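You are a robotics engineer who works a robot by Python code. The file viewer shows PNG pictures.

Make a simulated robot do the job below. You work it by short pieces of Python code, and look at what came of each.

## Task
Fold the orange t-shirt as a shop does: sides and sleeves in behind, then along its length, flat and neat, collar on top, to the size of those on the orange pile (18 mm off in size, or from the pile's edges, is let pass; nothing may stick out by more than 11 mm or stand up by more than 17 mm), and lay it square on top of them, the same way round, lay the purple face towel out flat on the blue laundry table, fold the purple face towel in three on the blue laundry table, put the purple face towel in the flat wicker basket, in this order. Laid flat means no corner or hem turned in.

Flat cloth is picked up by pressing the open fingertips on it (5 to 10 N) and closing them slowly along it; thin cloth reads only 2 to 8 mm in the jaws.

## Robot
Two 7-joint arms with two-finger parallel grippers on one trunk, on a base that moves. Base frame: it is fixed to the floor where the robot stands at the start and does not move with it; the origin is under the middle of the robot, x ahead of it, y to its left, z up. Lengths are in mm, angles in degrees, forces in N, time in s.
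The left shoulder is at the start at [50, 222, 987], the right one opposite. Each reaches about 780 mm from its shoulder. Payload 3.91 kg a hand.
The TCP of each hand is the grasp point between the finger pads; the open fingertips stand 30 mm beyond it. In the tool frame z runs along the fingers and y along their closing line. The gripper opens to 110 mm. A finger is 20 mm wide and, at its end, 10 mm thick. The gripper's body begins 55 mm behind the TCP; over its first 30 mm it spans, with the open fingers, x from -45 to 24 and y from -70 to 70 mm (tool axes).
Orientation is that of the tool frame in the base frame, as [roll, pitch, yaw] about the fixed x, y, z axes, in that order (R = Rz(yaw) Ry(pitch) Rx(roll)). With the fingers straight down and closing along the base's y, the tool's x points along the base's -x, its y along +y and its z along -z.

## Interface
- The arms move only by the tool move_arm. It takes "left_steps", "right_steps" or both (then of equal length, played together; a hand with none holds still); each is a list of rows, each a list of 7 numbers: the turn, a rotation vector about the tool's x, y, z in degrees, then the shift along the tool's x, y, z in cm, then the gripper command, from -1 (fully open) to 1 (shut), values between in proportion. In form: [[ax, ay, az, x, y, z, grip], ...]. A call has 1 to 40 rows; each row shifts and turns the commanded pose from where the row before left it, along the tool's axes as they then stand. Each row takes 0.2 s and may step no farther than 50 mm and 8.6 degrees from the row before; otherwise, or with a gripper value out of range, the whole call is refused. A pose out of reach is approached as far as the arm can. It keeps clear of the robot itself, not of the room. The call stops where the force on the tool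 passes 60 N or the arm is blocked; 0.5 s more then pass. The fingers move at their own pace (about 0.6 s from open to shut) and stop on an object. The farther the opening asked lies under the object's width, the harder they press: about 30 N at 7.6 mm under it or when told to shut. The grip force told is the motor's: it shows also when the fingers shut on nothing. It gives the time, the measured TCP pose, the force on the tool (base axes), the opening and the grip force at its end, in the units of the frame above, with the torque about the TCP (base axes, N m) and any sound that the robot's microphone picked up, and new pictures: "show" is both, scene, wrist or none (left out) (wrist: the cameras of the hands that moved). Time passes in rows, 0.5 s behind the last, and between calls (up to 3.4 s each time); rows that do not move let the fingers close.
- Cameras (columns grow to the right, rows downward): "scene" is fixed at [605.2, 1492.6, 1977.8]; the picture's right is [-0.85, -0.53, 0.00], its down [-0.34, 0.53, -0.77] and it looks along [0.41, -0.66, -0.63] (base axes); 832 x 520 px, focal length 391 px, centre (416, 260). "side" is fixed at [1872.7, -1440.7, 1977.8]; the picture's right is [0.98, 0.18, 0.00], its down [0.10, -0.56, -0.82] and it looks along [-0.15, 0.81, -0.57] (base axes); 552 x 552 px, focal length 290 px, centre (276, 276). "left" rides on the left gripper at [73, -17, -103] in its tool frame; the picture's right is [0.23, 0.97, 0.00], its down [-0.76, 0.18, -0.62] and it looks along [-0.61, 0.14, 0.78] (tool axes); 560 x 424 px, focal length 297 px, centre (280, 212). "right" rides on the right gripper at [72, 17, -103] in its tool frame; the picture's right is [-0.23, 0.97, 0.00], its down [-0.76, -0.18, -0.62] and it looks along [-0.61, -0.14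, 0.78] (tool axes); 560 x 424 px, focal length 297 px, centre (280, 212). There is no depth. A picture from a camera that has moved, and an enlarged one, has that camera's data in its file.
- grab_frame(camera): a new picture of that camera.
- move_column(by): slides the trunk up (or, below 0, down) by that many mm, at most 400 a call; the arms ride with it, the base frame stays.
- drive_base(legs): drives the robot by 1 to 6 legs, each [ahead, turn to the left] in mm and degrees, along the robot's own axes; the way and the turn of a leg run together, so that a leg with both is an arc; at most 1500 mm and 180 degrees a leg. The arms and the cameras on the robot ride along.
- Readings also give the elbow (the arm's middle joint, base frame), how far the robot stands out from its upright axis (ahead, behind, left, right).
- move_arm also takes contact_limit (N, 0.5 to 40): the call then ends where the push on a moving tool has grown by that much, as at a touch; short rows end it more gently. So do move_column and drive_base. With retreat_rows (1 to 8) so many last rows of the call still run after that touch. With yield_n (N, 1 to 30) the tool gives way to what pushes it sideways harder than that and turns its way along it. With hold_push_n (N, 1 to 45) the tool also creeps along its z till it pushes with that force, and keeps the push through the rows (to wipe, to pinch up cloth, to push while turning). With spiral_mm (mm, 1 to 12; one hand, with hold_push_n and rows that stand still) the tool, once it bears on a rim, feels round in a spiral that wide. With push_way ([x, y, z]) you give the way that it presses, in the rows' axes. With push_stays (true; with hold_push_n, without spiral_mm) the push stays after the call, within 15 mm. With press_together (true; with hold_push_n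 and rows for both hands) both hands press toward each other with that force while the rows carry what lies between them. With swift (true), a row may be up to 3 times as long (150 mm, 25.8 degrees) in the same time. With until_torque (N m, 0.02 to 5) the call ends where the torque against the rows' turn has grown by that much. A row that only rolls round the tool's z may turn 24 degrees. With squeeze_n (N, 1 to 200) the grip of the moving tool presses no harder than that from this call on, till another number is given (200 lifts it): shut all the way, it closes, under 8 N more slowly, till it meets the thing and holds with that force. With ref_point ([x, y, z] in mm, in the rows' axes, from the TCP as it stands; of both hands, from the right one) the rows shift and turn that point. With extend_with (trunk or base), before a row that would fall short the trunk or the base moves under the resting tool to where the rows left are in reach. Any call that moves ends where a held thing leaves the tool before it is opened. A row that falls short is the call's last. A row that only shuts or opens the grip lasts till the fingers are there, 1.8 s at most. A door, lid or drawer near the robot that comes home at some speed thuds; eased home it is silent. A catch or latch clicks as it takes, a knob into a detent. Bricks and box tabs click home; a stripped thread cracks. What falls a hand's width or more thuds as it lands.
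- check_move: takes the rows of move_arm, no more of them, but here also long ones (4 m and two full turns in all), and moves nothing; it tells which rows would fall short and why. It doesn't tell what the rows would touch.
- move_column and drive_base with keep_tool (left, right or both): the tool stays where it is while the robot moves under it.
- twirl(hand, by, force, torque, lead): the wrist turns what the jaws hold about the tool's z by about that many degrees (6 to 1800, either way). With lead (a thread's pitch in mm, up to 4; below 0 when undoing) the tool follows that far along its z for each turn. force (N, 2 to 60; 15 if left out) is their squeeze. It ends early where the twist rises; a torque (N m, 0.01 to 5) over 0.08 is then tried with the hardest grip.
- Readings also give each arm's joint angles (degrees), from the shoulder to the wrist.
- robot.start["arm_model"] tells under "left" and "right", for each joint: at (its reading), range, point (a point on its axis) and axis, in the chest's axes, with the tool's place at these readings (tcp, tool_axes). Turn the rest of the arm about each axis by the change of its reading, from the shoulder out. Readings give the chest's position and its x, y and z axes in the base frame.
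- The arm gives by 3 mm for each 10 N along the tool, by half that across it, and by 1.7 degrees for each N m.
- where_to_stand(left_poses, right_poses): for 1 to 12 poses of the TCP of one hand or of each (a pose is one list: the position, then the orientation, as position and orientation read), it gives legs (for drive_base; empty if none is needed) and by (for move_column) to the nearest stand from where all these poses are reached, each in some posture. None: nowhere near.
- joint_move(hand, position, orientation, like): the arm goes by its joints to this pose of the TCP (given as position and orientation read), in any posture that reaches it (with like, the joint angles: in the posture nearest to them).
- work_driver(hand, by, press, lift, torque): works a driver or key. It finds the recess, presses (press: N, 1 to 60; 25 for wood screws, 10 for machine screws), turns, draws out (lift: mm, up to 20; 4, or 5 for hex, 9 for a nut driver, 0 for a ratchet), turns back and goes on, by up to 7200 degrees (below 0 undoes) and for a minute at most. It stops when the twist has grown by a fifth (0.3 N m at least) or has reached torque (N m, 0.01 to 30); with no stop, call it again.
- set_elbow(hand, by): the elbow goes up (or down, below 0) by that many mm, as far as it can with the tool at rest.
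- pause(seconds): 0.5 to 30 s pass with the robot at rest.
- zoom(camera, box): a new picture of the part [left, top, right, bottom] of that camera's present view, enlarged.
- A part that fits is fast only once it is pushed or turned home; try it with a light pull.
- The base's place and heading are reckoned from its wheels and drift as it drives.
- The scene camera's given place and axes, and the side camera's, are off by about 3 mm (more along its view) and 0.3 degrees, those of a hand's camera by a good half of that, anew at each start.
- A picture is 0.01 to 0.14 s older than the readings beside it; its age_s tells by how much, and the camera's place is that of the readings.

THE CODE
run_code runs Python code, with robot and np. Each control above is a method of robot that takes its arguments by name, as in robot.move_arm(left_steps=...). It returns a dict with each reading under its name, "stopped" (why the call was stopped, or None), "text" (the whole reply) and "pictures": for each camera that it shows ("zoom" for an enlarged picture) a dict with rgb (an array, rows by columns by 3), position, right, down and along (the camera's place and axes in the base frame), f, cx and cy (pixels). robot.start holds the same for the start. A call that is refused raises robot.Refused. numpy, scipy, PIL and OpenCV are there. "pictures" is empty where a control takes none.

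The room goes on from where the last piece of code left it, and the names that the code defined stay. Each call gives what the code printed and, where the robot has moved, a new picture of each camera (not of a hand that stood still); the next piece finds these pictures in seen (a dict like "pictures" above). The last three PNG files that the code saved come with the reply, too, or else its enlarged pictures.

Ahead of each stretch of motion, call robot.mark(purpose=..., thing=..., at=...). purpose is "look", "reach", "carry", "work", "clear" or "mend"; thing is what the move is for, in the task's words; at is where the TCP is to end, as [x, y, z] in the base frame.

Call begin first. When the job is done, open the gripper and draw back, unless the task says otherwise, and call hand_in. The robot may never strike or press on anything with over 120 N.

Request:
begin()

```text
The code runs in /workdir/runs/start0.
clock: 0.0
left_position: [350.6, 200.3, 1122.6]
left_orientation: [180.0, 0.0, -179.9]
left_contact_force: [0.0, 0.0, 0.0]
left_moment: [0.0, 0.0, 0.0]
left_grip_width: 110.0
left_grasp_force: 0.1
left_joint angles: [158.6, 36.3, -121.6, 89.6, 141.3, -106.5, 45.4]
left_elbow: [151.0, 385.0, 1216.0]
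right_position: [395.5, -78.5, 1143.8]
right_orientation: [-180.0, -0.1, -180.0]
right_contact_force: [0.0, 0.0, 0.0]
right_moment: [0.0, 0.0, 0.0]
right_grip_width: 110.0
right_grasp_force: 0.0
right_joint angles: [155.8, 9.4, -128.7, 67.0, -24.9, 102.9, -138.5]
right_elbow: [183.0, -255.0, 1252.0]
trunk travel left (down, up): [-229.0, 254.0]
robot x, y, heading: [-0.3, 3.2, 0.4]
stands out: [440.0, 290.0, 460.0, 330.0]
chest position: [0.0, 0.0, 986.7]
chest axes: [[1.0, 0.0, 0.0], [0.0, 1.0, 0.0], [0.0, 0.0, 1.0]]
at 0 s; pictures: scene, right, left, side
```

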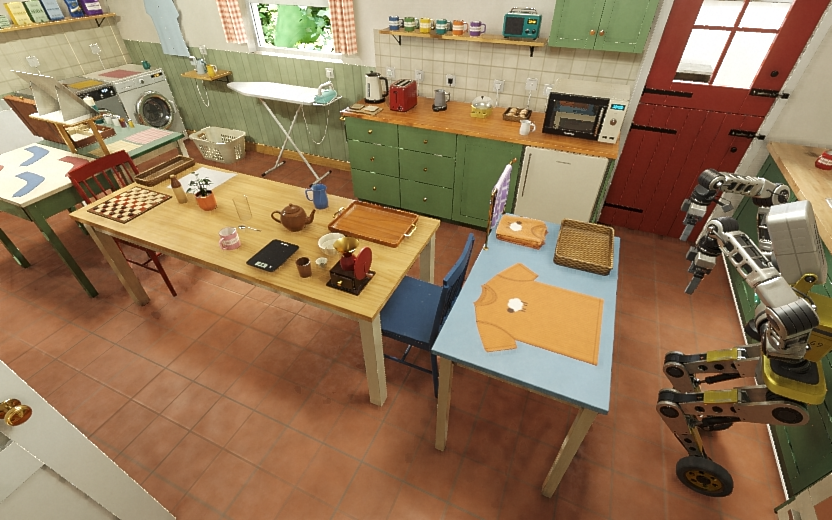

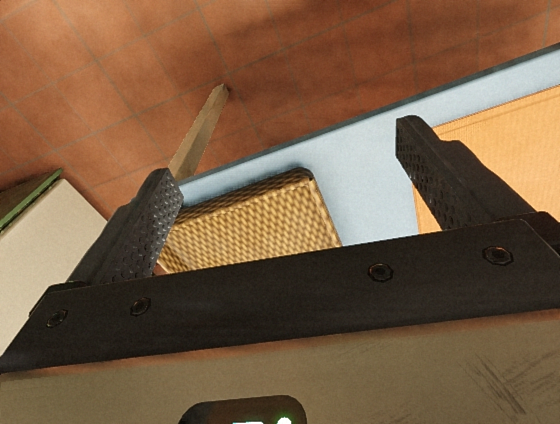

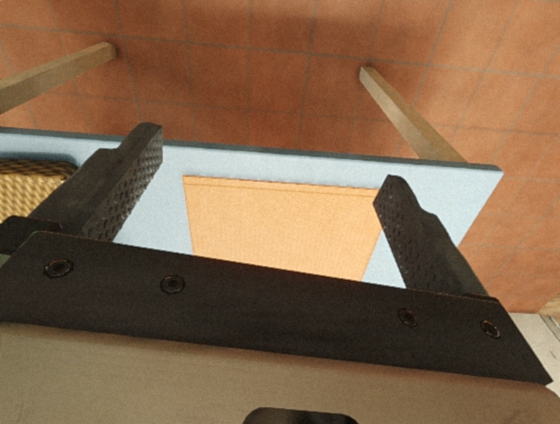

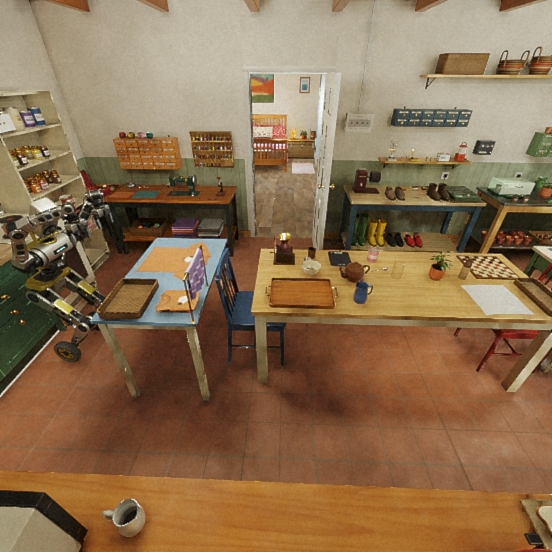

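```python
from PIL import Image
import json
print(robot.start.keys())
print(robot.start['arm_model'])
def save(p,name):
    Image.fromarray(p['rgb']).save(name)
z1=robot.zoom(camera='scene',box=[420,150,640,430])['pictures']['zoom']; save(z1,'z1.png')
z2=robot.zoom(camera='scene',box=[470,150,630,280])['pictures']['zoom']; save(z2,'z2.png')
z3=robot.zoom(camera='side',box=[85,220,235,340])['pictures']['zoom']; save(z3,'z3.png')
for z in (z1,z2,z3): print({k:(v if k!='rgb' else v.shape) for k,v in z.items()})
for k,z in robot.start['pictures'].items(): print(k,{k:(v if k!='rgb' else v.shape) for k,v in z.items()})
```

```text
dict_keys(['stopped', 'text', 'clock', 'left_position', 'left_orientation', 'left_contact_force', 'left_moment', 'left_grip_width', 'left_grasp_force', 'left_joint angles', 'left_elbow', 'right_position', 'right_orientation', 'right_contact_force', 'right_moment', 'right_grip_width', 'right_grasp_force', 'right_joint angles', 'right_elbow', 'trunk travel left (down, up)', 'robot x, y, heading', 'stands out', 'chest position', 'chest axes', 'pictures', 'arm_model'])
{'left': {'at': [158.62, 36.33, -121.55, 89.56, 141.33, -106.55, 45.42], 'range': [[-66.0, 170.0], [-23.0, 147.0], [-147.0, 147.0], [2.0, 144.0], [-164.0, 164.0], [-115.0, 115.0], [-172.0, 172.0]], 'point': [[50.0, 157.8, 0.0], [50.0, 222.2, 0.0], [76.2, 275.1, 67.0], [150.8, 384.8, 228.8], [218.7, 333.9, 270.1], [350.6, 200.4, 325.9], [350.6, 200.4, 270.9]], 'axis': [[0.0, -1.0, 0.0], [-0.9312, 0.0, 0.3646], [-0.2937, -0.5925, -0.7501], [0.6804, 0.4216, -0.5994], [-0.6736, 0.6819, -0.2851], [-0.7116, -0.7026, 0.0006], [0.0002, 0.0006, 1.0]], 'slides': [False, False, False, False, False, False, False], 'tcp': [350.6, 200.3, 135.9], 'tool_axes': [[-1.0, -0.001, 0.0002], [-0.001, 1.0, -0.0006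], [-0.0002, -0.0006, -1.0]]}, 'right': {'at': [155.83, 9.37, -128.71, 66.96, -24.95, 102.93, -138.53], 'range': [[-66.0, 170.0], [-23.0, 147.0], [-147.0, 147.0], [2.0, 144.0], [-164.0, 164.0], [-115.0, 115.0], [-172.0, 172.0]], 'point': [[50.0, -157.8, 0.0], [50.0, -222.2, 0.0], [86.1, -236.8, 80.4], [182.7, -255.3, 265.1], [252.6, -204.9, 303.4], [395.7, -78.6, 347.1], [395.7, -78.6, 292.1]], 'axis': [[0.0, -1.0, 0.0], [0.9124, 0.0, -0.4094], [0.4039, -0.1628, 0.9002], [-0.6703, 0.617, 0.4124], [0.731, 0.6447, 0.2235], [-0.6617, 0.7498, 0.0014], [-0.0011, 0.0008, -1.0]], 'slides': [False, False, False, False, False, False, False], 'tcp': [395.5, -78.5, 157.1], 'tool_axes': [[-1.0, 0.0006, 0.0011], [0.0007, 1.0, 0.0008], [-0.0011, 0.0008, -1.0]]}}
{'position': array([ 605.2, 1492.6, 1977.8]), 'right': array([-0.8455, -0.5339,  0.    ]), 'down': array([-0.3375,  0.5344, -0.7749]), 'along': array([ 0.4138, -0.6552, -0.6321]), 'f': 726.0, 'cx': 204.3, 'cy': 204.3, 'age_s': 0.091, 'rgb': (520, 832, 3)}
{'position': array([ 605.2, 1492.6, 1977.8]), 'right': array([-0.8455, -0.5339,  0.    ]), 'down': array([-0.3375,  0.5344, -0.7749]), 'along': array([ 0.4138, -0.6552, -0.6321]), 'f': 1563.7, 'cx': -120.0, 'cy': 440.0, 'age_s': 0.091, 'rgb': (520, 832, 3)}
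{'position': array([ 1872.7, -1440.7,  1977.8]), 'right': array([0.9834, 0.1815, 0.    ]), 'down': array([ 0.1034, -0.5604, -0.8217]), 'along': array([-0.1492,  0.8081, -0.5699]), 'f': 1068.5, 'cx': 702.9, 'cy': 261.3, 'age_s': 0.101, 'rgb': (552, 552, 3)}
scene {'position': array([ 605.2, 1492.6, 1977.8]), 'right': array([-0.8455, -0.5339,  0.    ]), 'down': array([-0.3375,  0.5344, -0.7749]), 'along': array([ 0.4138, -0.6552, -0.6321]), 'f': 390.9, 'cx': 416.0, 'cy': 260.0, 'age_s': 0.091, 'rgb': (520, 832, 3)}
right {'position': array([ 322.9,  -61.5, 1246.3]), 'right': array([ 2.279e-01,  9.737e-01, -2.000e-04]), 'down': array([ 0.7628, -0.1784,  0.6215]), 'along': array([ 0.6051, -0.1419, -0.7834]), 'f': 297.3, 'cx': 280.0, 'cy': 212.0, 'age_s': 0.091, 'rgb': (424, 560, 3)}
left {'position': array([ 278.2,  183.1, 1225.4]), 'right': array([-2.282e-01,  9.736e-01, -9.000e-04]), 'down': array([0.7621, 0.1793, 0.6221]), 'along': array([ 0.6059,  0.1414, -0.7829]), 'f': 297.3, 'cx': 280.0, 'cy': 212.0, 'age_s': 0.088, 'rgb': (424, 560, 3)}
side {'position': array([ 1872.7, -1440.7,  1977.8]), 'right': array([0.9834, 0.1815, 0.    ]), 'down': array([ 0.1034, -0.5604, -0.8217]), 'along': array([-0.1492,  0.8081, -0.5699]), 'f': 290.4, 'cx': 276.0, 'cy': 276.0, 'age_s': 0.101, 'rgb': (552, 552, 3)}
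at 0 s; pictures: z1.png, z2.png, z3.png
```

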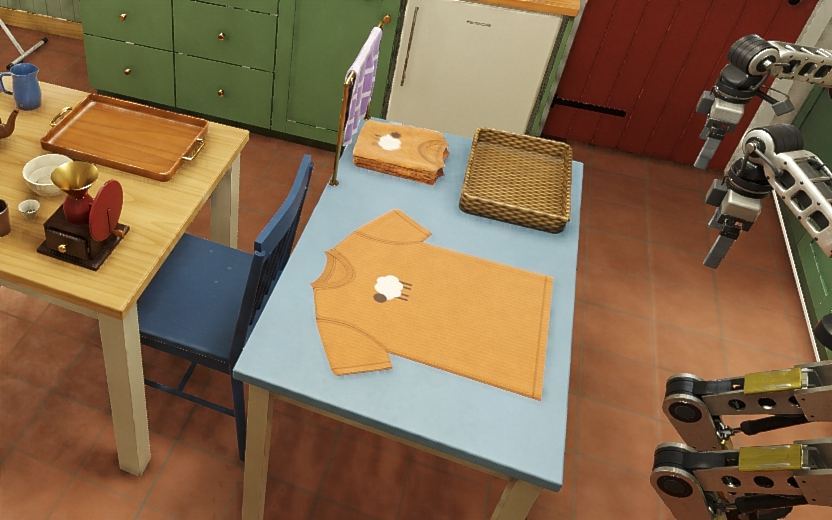

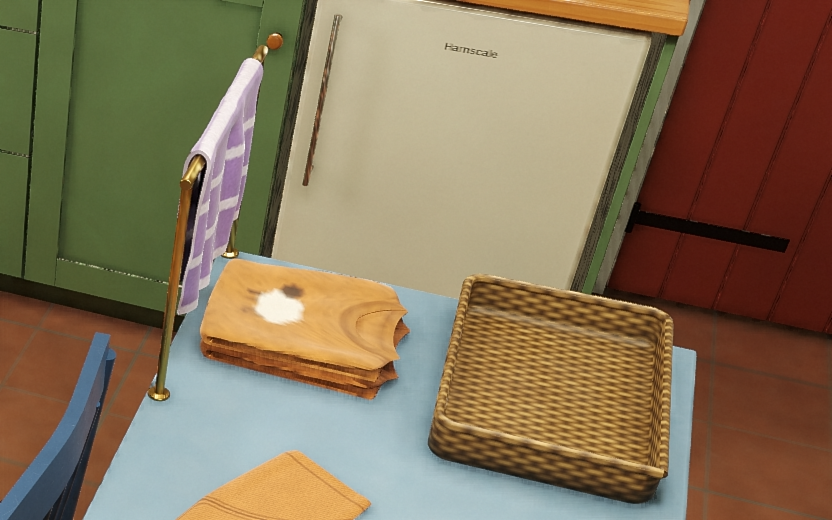

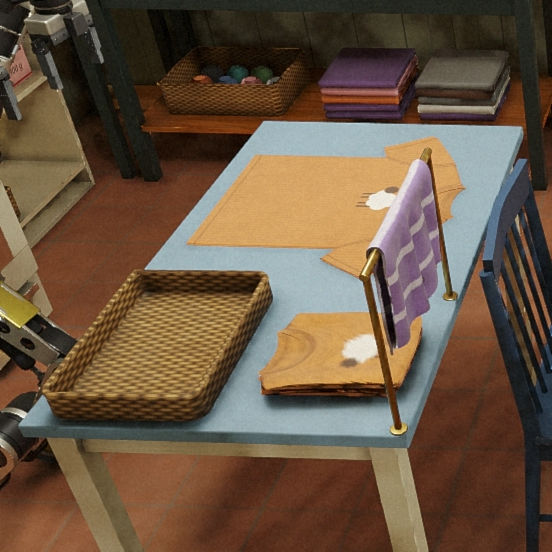

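```python
import cv2
def ray(p,u,v):
    d=np.array(p['along'])+np.array(p['right'])*(u-p['cx'])/p['f']+np.array(p['down'])*(v-p['cy'])/p['f']
    return np.array(p['position'],float),d/np.linalg.norm(d)
def onz(p,u,v,z):
    o,d=ray(p,u,v); return o+d*(z-o[2])/d[2]
def tri(*obs):
    A=np.zeros((3,3));b=np.zeros(3);rs=[]
    for p,u,v in obs:
        o,d=ray(p,u,v);M=np.eye(3)-np.outer(d,d);A+=M;b+=M@o;rs.append((o,M))
    x=np.linalg.solve(A,b)
    return x.round(1),[round(float(np.linalg.norm(M@(x-o))),1) for o,M in rs]
def proj(p,X):
    X=np.asarray(X,float)-np.array(p['position'])
    zz=X@np.array(p['along'])
    return np.stack([p['cx']+p['f']*(X@np.array(p['right']))/zz,p['cy']+p['f']*(X@np.array(p['down']))/zz],-1)
print(tri((z1,235,370),(z3,523,127)))
print(tri((z1,560,484),(z3,262,122)))
print(tri((z2,696,350),(z3,21,426)))
print('hem',tri((z1,541,399),(z3,256,155)),tri((z1,553,278),(z3,187,244)))
print('rack',tri((z2,159,394),(z3,450,297)),tri((z2,231,254),(z3,399,429)),tri((z2,190,180),(z3,428,151)),tri((z2,274,42),(z3,366,277)))
```

```text
(array([1045.4,  688.3,  805.1]), [4.1, 4.1])
(array([438.8, 597. , 807.7]), [2.6, 2.6])
(array([ 591.6, -423.3,  808.6]), [3.0, 3.0])
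hem (array([510.1, 439.6, 813. ]), [0.4, 0.4]) (array([562. ,  87. , 812.3]), [0.4, 0.4])
rack (array([1130.2,   21.4,  807.5]), [1.0, 1.0]) (array([1179.5, -322.4,  808.2]), [2.5, 2.5]) (array([1129.8,   26.6, 1108.7]), [3.0, 3.0]) (array([1182.4, -338.8, 1113.5]), [9.9, 9.9])
at 0 s; pictures: none, as the robot has not moved
```

```python
from PIL import ImageDraw
def rect(p,z,x0,x1,y0,y1,s=1.0,grid=50,name=None,lines=None):
    # picture: up=+x, left=+y
    H=int((x1-x0)*s);W=int((y1-y0)*s)
    xs=x1-(np.arange(H)+.5)/s; ys=y1-(np.arange(W)+.5)/s
    X,Y=np.meshgrid(xs,ys,indexing='ij')
    P=np.stack([X,Y,np.full_like(X,z)],-1)
    uv=proj(p,P).astype(np.float32)
    im=cv2.remap(p['rgb'],uv[...,0]-.5,uv[...,1]-.5,cv2.INTER_CUBIC)
    I=Image.fromarray(im)
    d=ImageDraw.Draw(I,'RGBA')
    if grid:
        for x in np.arange(np.ceil(x0/grid)*grid,x1,grid):
            d.line([(0,(x1-x)*s),(W,(x1-x)*s)],fill=(0,0,0,60)); d.text((2,(x1-x)*s),str(int(x)),fill=(255,0,0,255))
        for y in np.arange(np.ceil(y0/grid)*grid,y1,grid):
            d.line([((y1-y)*s,0),((y1-y)*s,H)],fill=(0,0,0,60)); d.text(((y1-y)*s+1,2),str(int(y)),fill=(255,0,0,255))
    for L in lines or []:
        d.line([((y1-q[1])*s,(x1-q[0])*s) for q in L],fill=(0,0,255,200))
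    if name: I.save(name)
    return I
def zm(cam,box): return robot.zoom(camera=cam,box=box)['pictures']['zoom']
s1=zm('scene',[440,250,640,375])
rect(s1,810,420,1200,-100,720,1.2,name='a.png')
s2=zm('scene',[480,195,580,257.5]); save(s2,'b.png')
s3=zm('side',[140,260,220,340]); save(s3,'c.png')
```

```text
at 0 s; pictures: a.png, b.png, c.png
```

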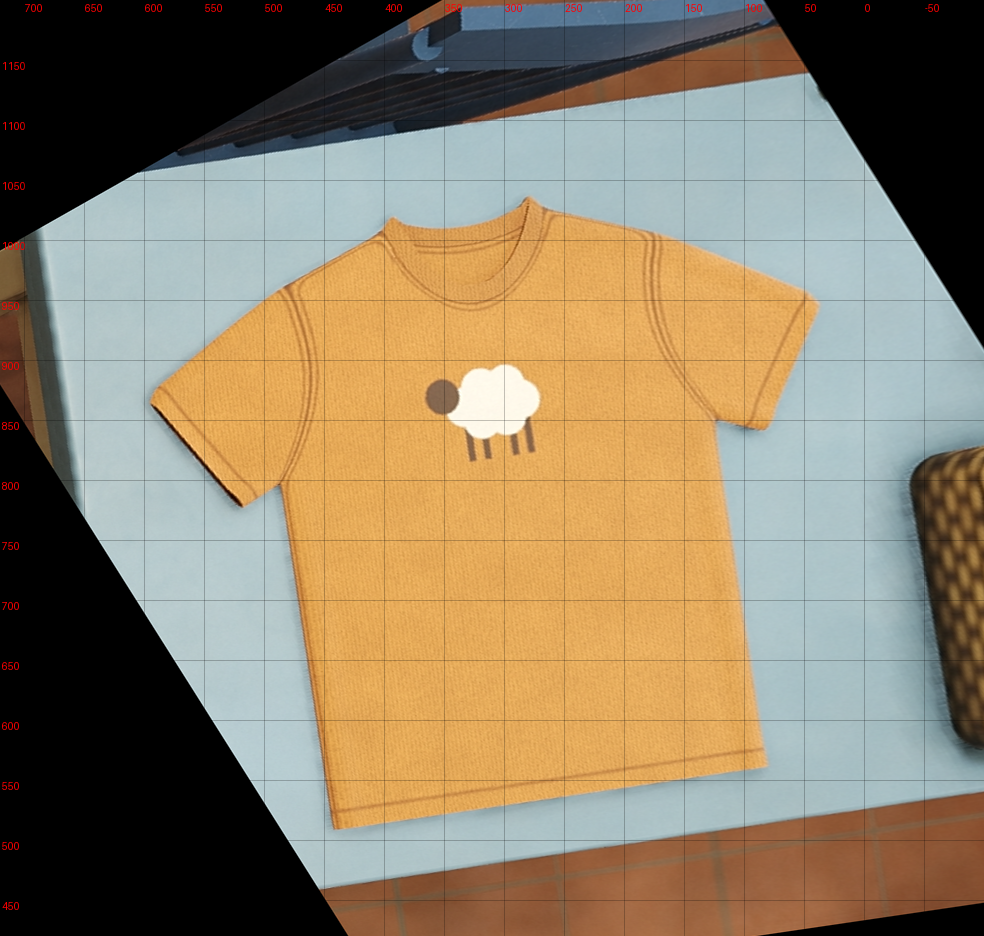

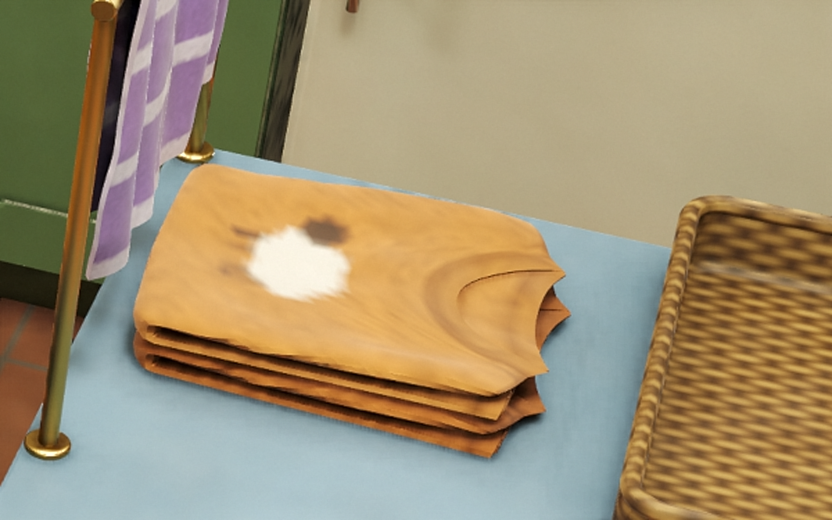

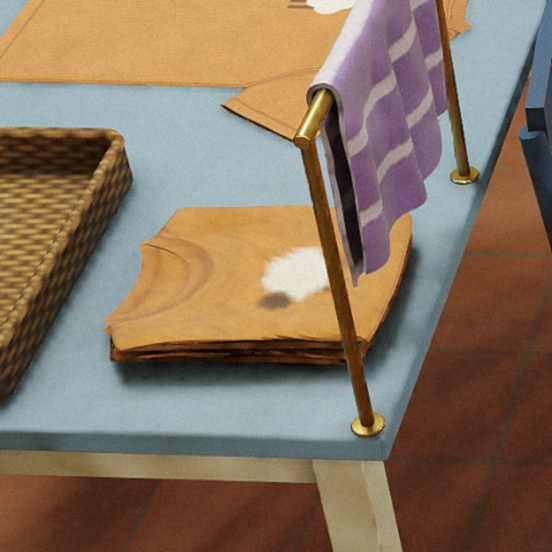

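```python
TH=np.radians(8.5); O=np.array([438.8,597.0]); ZT=808.
U=np.array([np.cos(TH),np.sin(TH)]); V=np.array([-np.sin(TH),np.cos(TH)])
def T(p):  # world->table
    p=np.asarray(p,float); q=p[:2]-O
    return np.array([q@U,q@V]+([p[2]-ZT] if len(p)>2 else [])).round(1)
def W(u,v,h=0.):
    q=O+u*U+v*V; return np.array([q[0],q[1],ZT+h])
def trect(p,h,u0,u1,v0,v1,s=1.0,grid=50,name=None,lines=None):
    H=int((u1-u0)*s);Wd=int((v1-v0)*s)
    us=u1-(np.arange(H)+.5)/s; vs=v1-(np.arange(Wd)+.5)/s
    A,B=np.meshgrid(us,vs,indexing='ij')
    P=np.stack([O[0]+A*U[0]+B*V[0],O[1]+A*U[1]+B*V[1],np.full_like(A,ZT+h)],-1)
    uv=proj(p,P).astype(np.float32)
    uv[((P-np.array(p['position']))@np.array(p['along']))<1]=-10
    im=cv2.remap(p['rgb'],uv[...,0]-.5,uv[...,1]-.5,cv2.INTER_CUBIC)
    I=Image.fromarray(im); d=ImageDraw.Draw(I,'RGBA')
    if grid:
        for x in np.arange(np.ceil(u0/grid)*grid,u1,grid):
            d.line([(0,(u1-x)*s),(Wd,(u1-x)*s)],fill=(0,0,0,60)); d.text((2,(u1-x)*s),str(int(x)),fill=(255,0,0,255))
        for y in np.arange(np.ceil(v0/grid)*grid,v1,grid):
            d.line([((v1-y)*s,0),((v1-y)*s,H)],fill=(0,0,0,60)); d.text(((v1-y)*s+1,2),str(int(y)),fill=(255,0,0,255))
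    for L in lines or []:
        d.line([((v1-q[1])*s,(u1-q[0])*s) for q in L],fill=(0,0,255,200))
    if name: I.save(name)
    return I
def side_by(ims,name):
    w=sum(i.width for i in ims);h=max(i.height for i in ims);I=Image.new('RGB',(w,h));x=0
    for i in ims: I.paste(i,(x,0));x+=i.width
    I.save(name)
for n,a,b in [('tipL',(549,371),(140,244)),('tipR',(566,272),(104,329)),('shL',(510,393),(178,208)),('shR',(530,222),(115,348)),('head',(323,231),(274,301))]:
    x,e=tri((s2,*a),(s3,*b)); print(n,T(x),e)
side_by([trect(s2,45,280,640,-1050,-700,1.8),trect(s3,45,280,640,-1050,-700,1.8)],'a.png')
sc=zm('scene',[420,190,660,420])
trect(sc,2,-50,680,-1080,50,1.0,name='b.png')
r1=zm('scene',[640,160,832,520]); r2=zm('side',[0,170,200,370])
side_by([Image.fromarray(r1['rgb']),Image.fromarray(r2['rgb'])],'c.png')
```

```text
tipL [ 339.4 -821.7   29.2] [1.2, 1.2]
tipR [ 347.9 -935.3   26.1] [2.0, 2.0]
shL [ 358.3 -777.2   37.2] [3.4, 3.4]
shR [ 375.2 -969.8   35.3] [0.3, 0.3]
head [ 491.6 -905.6   36.5] [0.2, 0.2]
at 0 s; pictures: a.png, b.png, c.png
```

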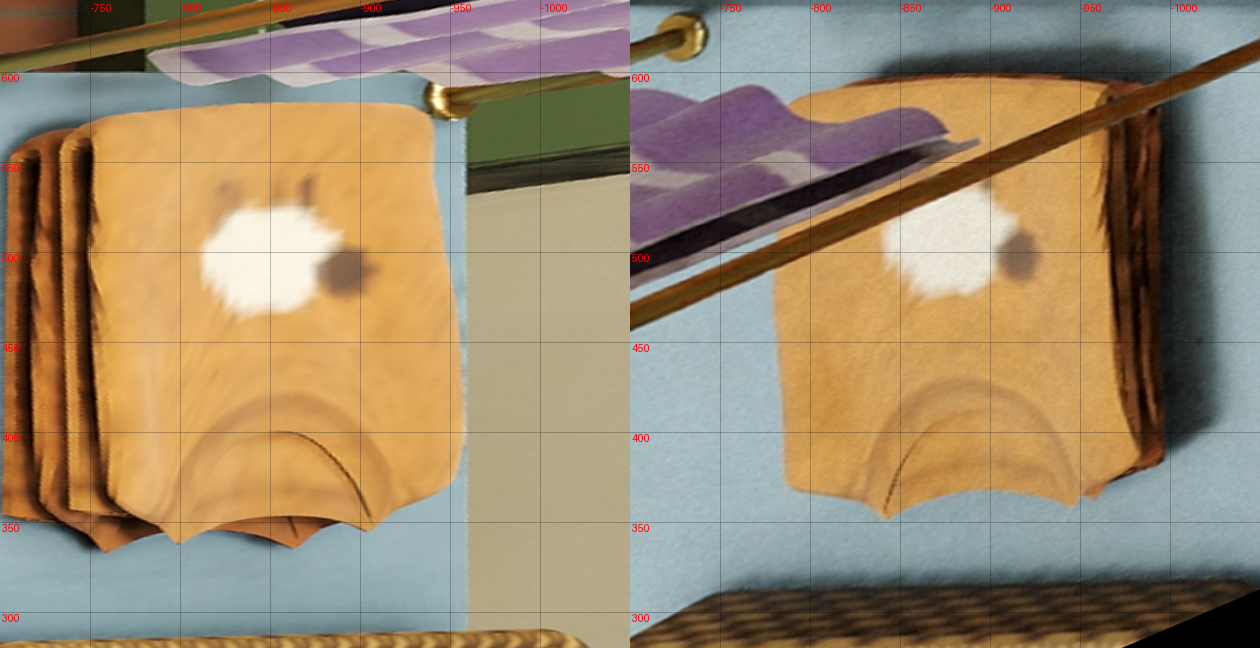

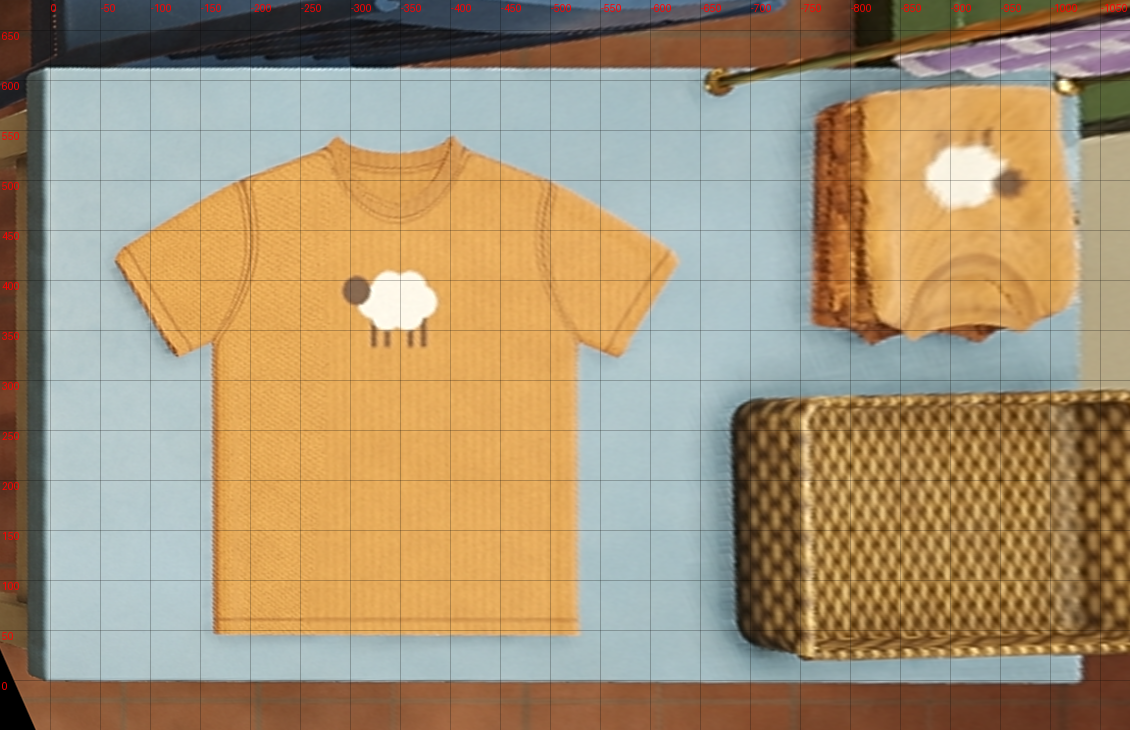

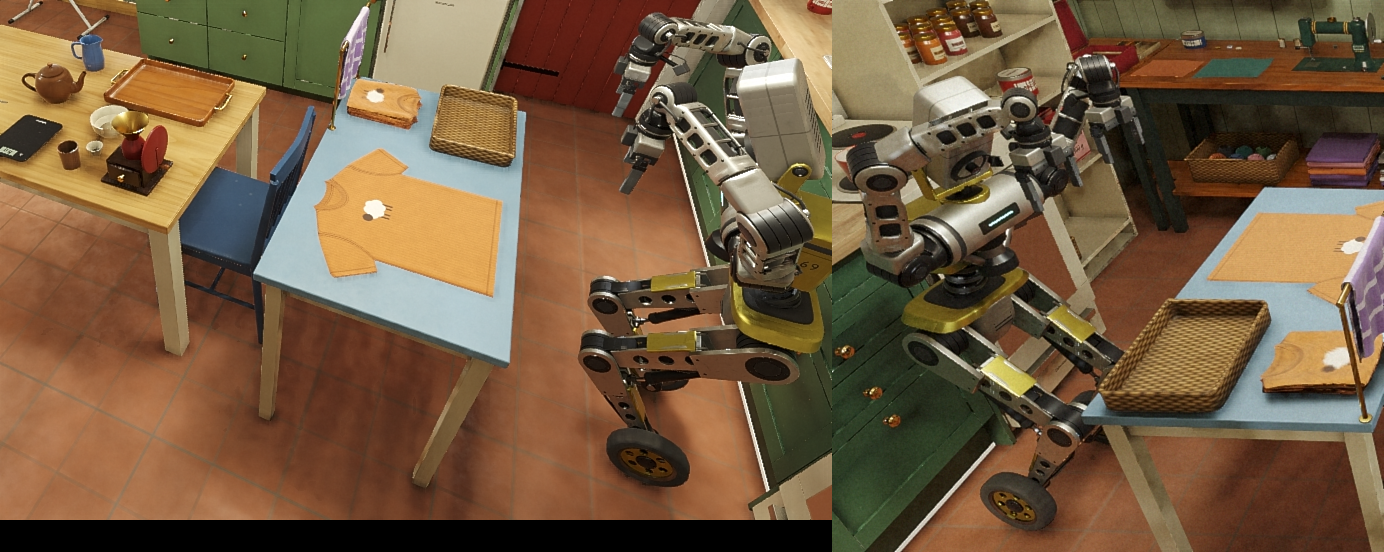

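```python
from scipy.spatial.transform import Rotation as Rot
print('rknee',tri((r1,604,297),(r2,234,436)))
def ony(p,u,v,y):
    o,d=ray(p,u,v); return (o+d*(y-o[1])/d[1]).round()
print('lknee',ony(r1,597,348,200),'lhip',ony(r1,773,366,200),'lwheel',ony(r1,645,460,260))
print('rknee',ony(r2,234,436,-200),'rhip',ony(r2,88,352,-200),'rwheel',ony(r2,183,505,-260))
print('pelvis front',ony(r1,735,315,60),ony(r2,190,287,-60),'chest front',ony(r2,170,215,0))
RT=Rot.from_euler('z',TH).as_matrix()
def ori(z,y):
    z=np.array(z,float);z/=np.linalg.norm(z);y=np.array(y,float);y-=z*(y@z);y/=np.linalg.norm(y)
    return RT@np.stack([np.cross(y,z),y,z],1)
def eul(R): return Rot.from_matrix(R).as_euler('xyz',degrees=True)
def pose(u,v,h,z=(0,0,-1),y=(0,1,0)): return [float(a) for a in list(W(u,v,h))+list(eul(ori(z,y)))]
for nm,kw in [('shoulders',dict(left_poses=[pose(500,-200,30)],right_poses=[pose(500,-490,30)])),
  ('pile far',dict(left_poses=[pose(570,-780,70)],right_poses=[pose(570,-960,70)])),
  ('far',dict(left_poses=[pose(590,-346,30)],right_poses=[pose(590,-546,30)])),
  ('side',dict(left_poses=[pose(480,-520,30,y=(1,0,0))],right_poses=[pose(60,-520,30,y=(1,0,0))]))]:
    try: print(nm,robot.where_to_stand(**kw)['text'])
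    except Exception as e: print(nm,e)
```

```text
rknee (array([ 156.5, -139.4,  391.2]), [4.6, 4.6])
lknee [196. 200. 520.] lhip [-110.  200.  714.] lwheel [-45. 260. 222.]
rknee [ 231. -200.  466.] rhip [ -84. -200.  703.] rwheel [  14. -260.  218.]
pelvis front [-48.  60. 699.] [150. -60. 837.] chest front [ 121.    0. 1008.]
shoulders legs: None
by: None
pile far legs: [[0.0, -31.6], [1144.8, 0.0], [0.0, 91.6]]
by: 100.0
far legs: None
by: None
side legs: [[0.0, 31.0], [437.3, 0.0], [0.0, -91.0]]
by: -100.0
at 0 s; pictures: scene, side
```

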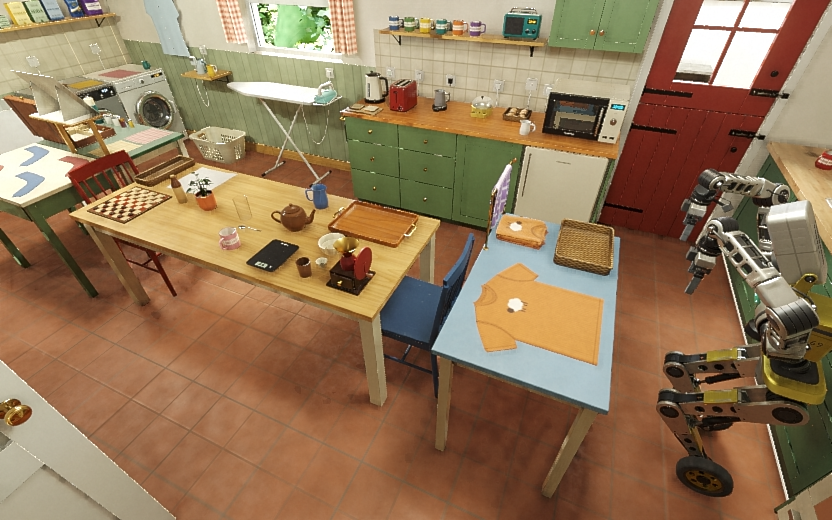

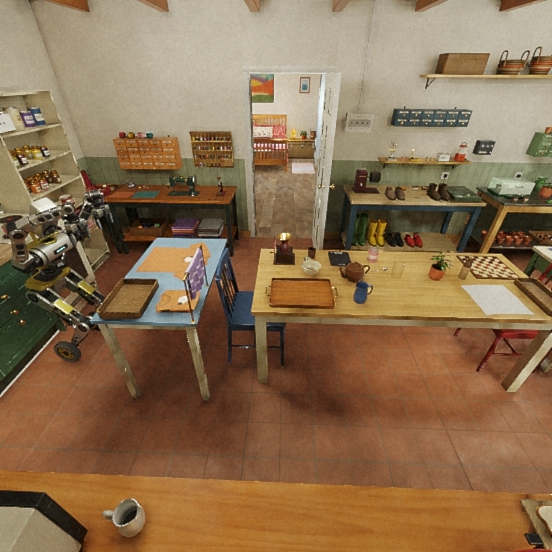

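```python
p=robot.grab_frame(camera='scene')['pictures']['scene']; q=robot.grab_frame(camera='side')['pictures']['side']
side_by([trect(p,-808,-1000,1300,-1800,1200,0.24,grid=200),trect(q,-808,-1000,1300,-1800,1200,0.24,grid=200)],'a.png')
t1=zm('scene',[465,150,545,250]); t2=zm('side',[165,240,225,330])
side_by([Image.fromarray(t1['rgb']),Image.fromarray(t2['rgb'])],'b.png')
g=zm('scene',[665,170,765,300]); g2=zm('side',[40,180,130,260])
side_by([Image.fromarray(g['rgb']),Image.fromarray(g2['rgb'])],'c.png')
```

```text
at 0 s; pictures: a.png, b.png, c.png
```

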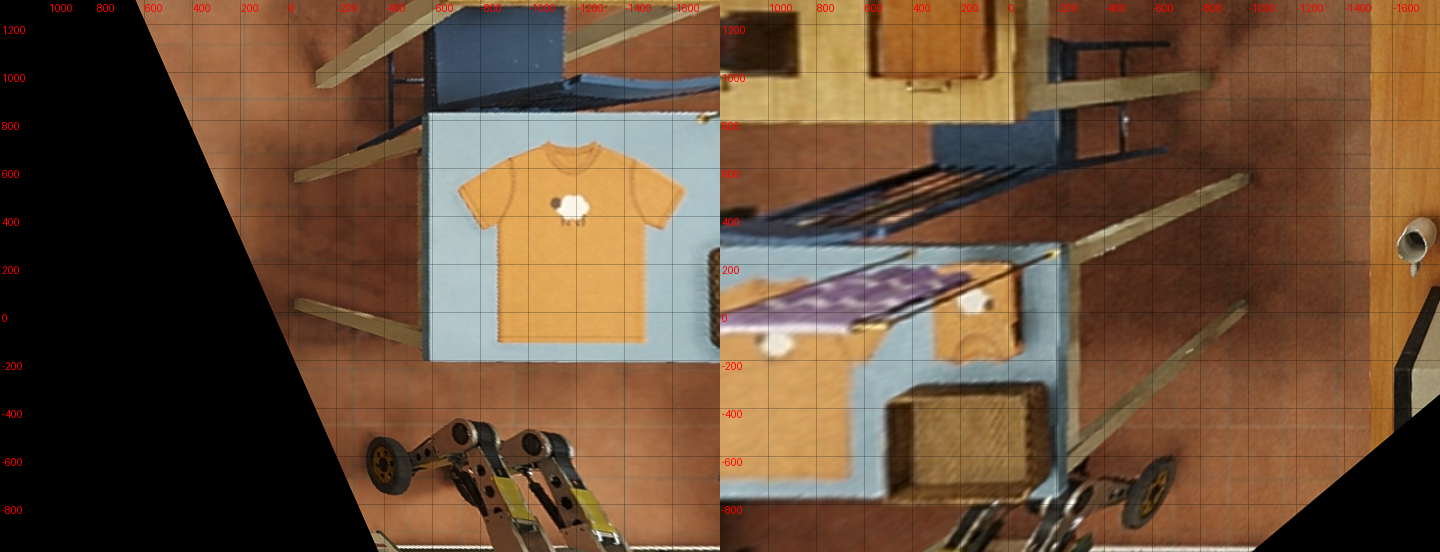

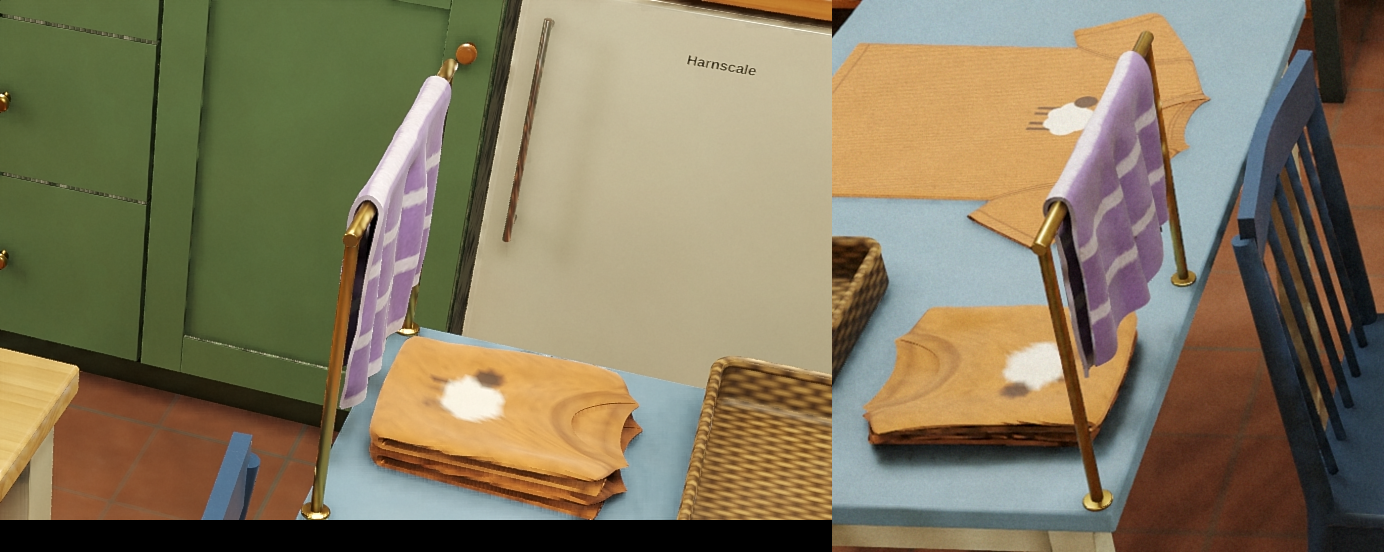

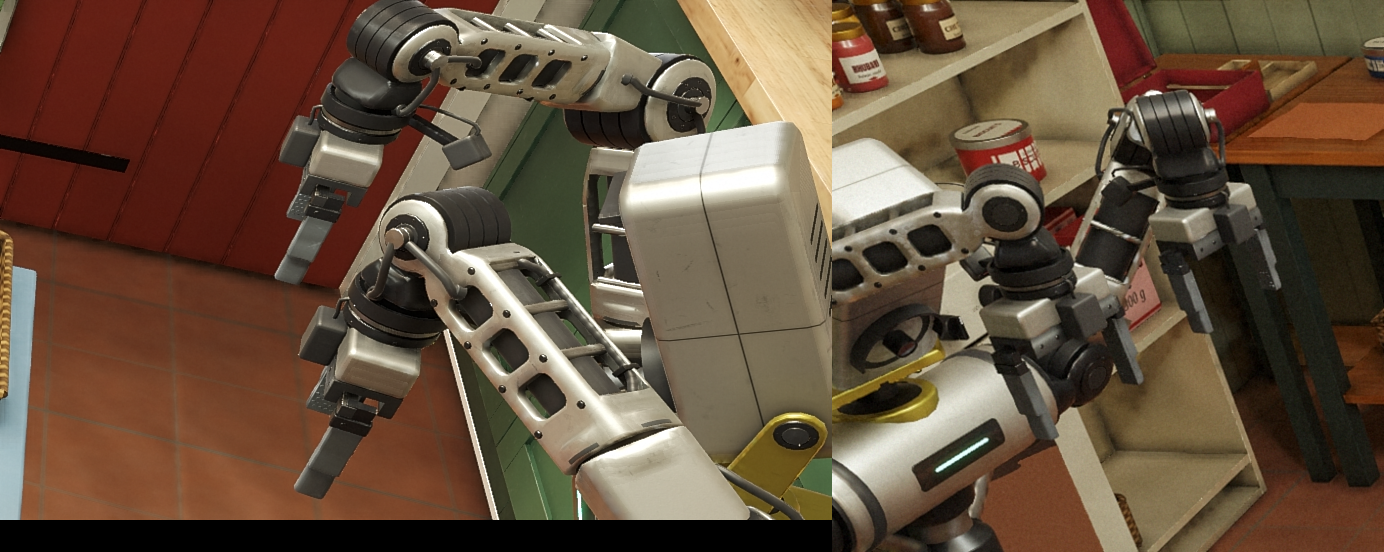

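```python
l1=zm('scene',[640,320,832,520]); l2=zm('side',[5,255,125,375])
side_by([Image.fromarray(l1['rgb']),Image.fromarray(l2['rgb'])],'a.png')
l3=zm('side',[0,120,270,390]); save(l3,'b.png')
l4=zm('scene',[400,330,680,520]); save(l4,'c.png')
```

```text
at 0 s; pictures: a.png, b.png, c.png
```

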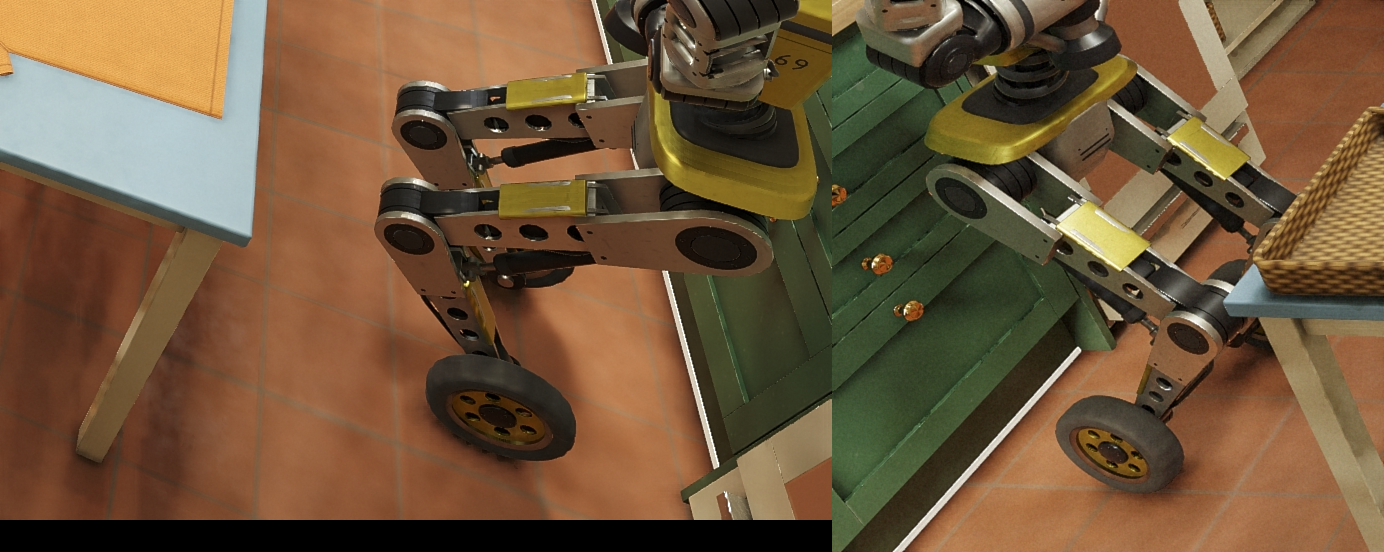

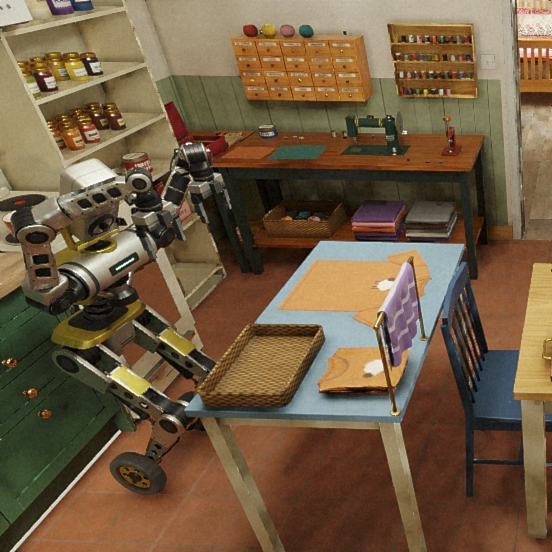

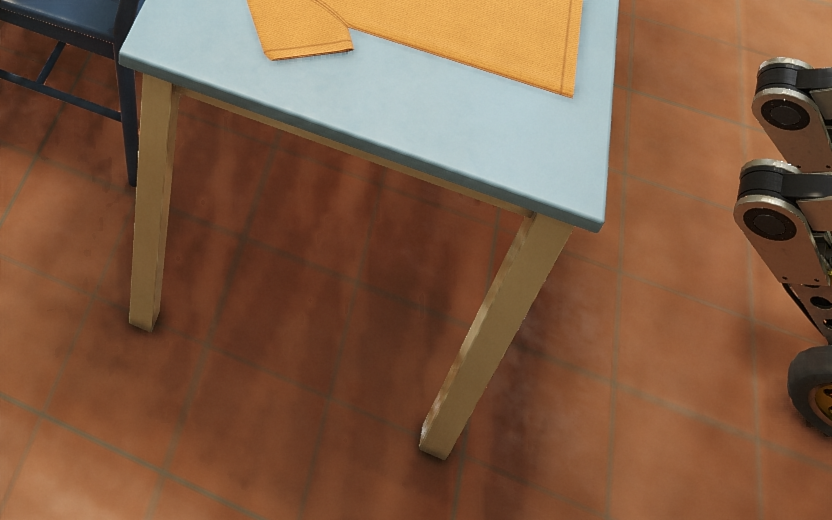

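```python
def mirror(p):
    M=np.array([1,-1,1.]);q=dict(p)
    for k in ('position','right','down','along'): q[k]=np.array(p[k])*M
    q['position']=q['position']+np.array([0,6.4,0]);return q
m2=mirror(l2)
for n,a,b in [('knee',(408,237),(355,338)),('hip',(715,248),(125,196)),('wheel',(494,417),(282,452)),('plate fr',(680,178),(172,158)),('plate rear',(800,213),(97,146))]:
    print(n,tri((l1,*a),(m2,*b)))
for n,p_,a in [('leg FL',l4,(432,458)),('leg BL',l4,(140,330)),('ladder',l1,(690,500)),('ladder2',l2,(265,350)),('cab',l1,(715,465)),('cab2',l2,(60,505)),('sew',l3,(252,274)),('sew2',l3,(474,280)),('shelf',l3,(226,277)),('shelf',l3,(185,315))]:
    print(n,T(onz(p_,*a,0)))
print(T([0,3]))
lad=zm('side',[40,240,120,340]); lad2=zm('scene',[752,440,832,520])
side_by([Image.fromarray(lad['rgb']),Image.fromarray(lad2['rgb'])],'a.png')
```

```text
knee (array([166.1, 173.7, 423. ]), [4.6, 4.6])
hip (array([-115.2,  184.6,  681.5]), [0.9, 0.9])
wheel (array([-76.9, 208.4, 130.9]), [1.8, 1.8])
plate fr (array([-56.7, 132.7, 727.3]), [3.4, 3.4])
plate rear (array([-176.2,  137.8,  744.2]), [8.5, 8.5])
leg FL [  34.5  -21.1 -808. ]
leg BL [ 559.3  -22.2 -808. ]
ladder [-922.4 -376.4 -808. ]
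ladder2 [-951.1 -352.1 -808. ]
cab [-976.4 -459.6 -808. ]
cab2 [-1075.   -741.6  -808. ]
sew [-1046.4  1069.6  -808. ]
sew2 [ 421.6 1043.5 -808. ]
shelf [-1197.7  1026.   -808. ]
shelf [-1219.5   586.8  -808. ]
[-521.8 -522.6]
at 0 s; pictures: a.png
```

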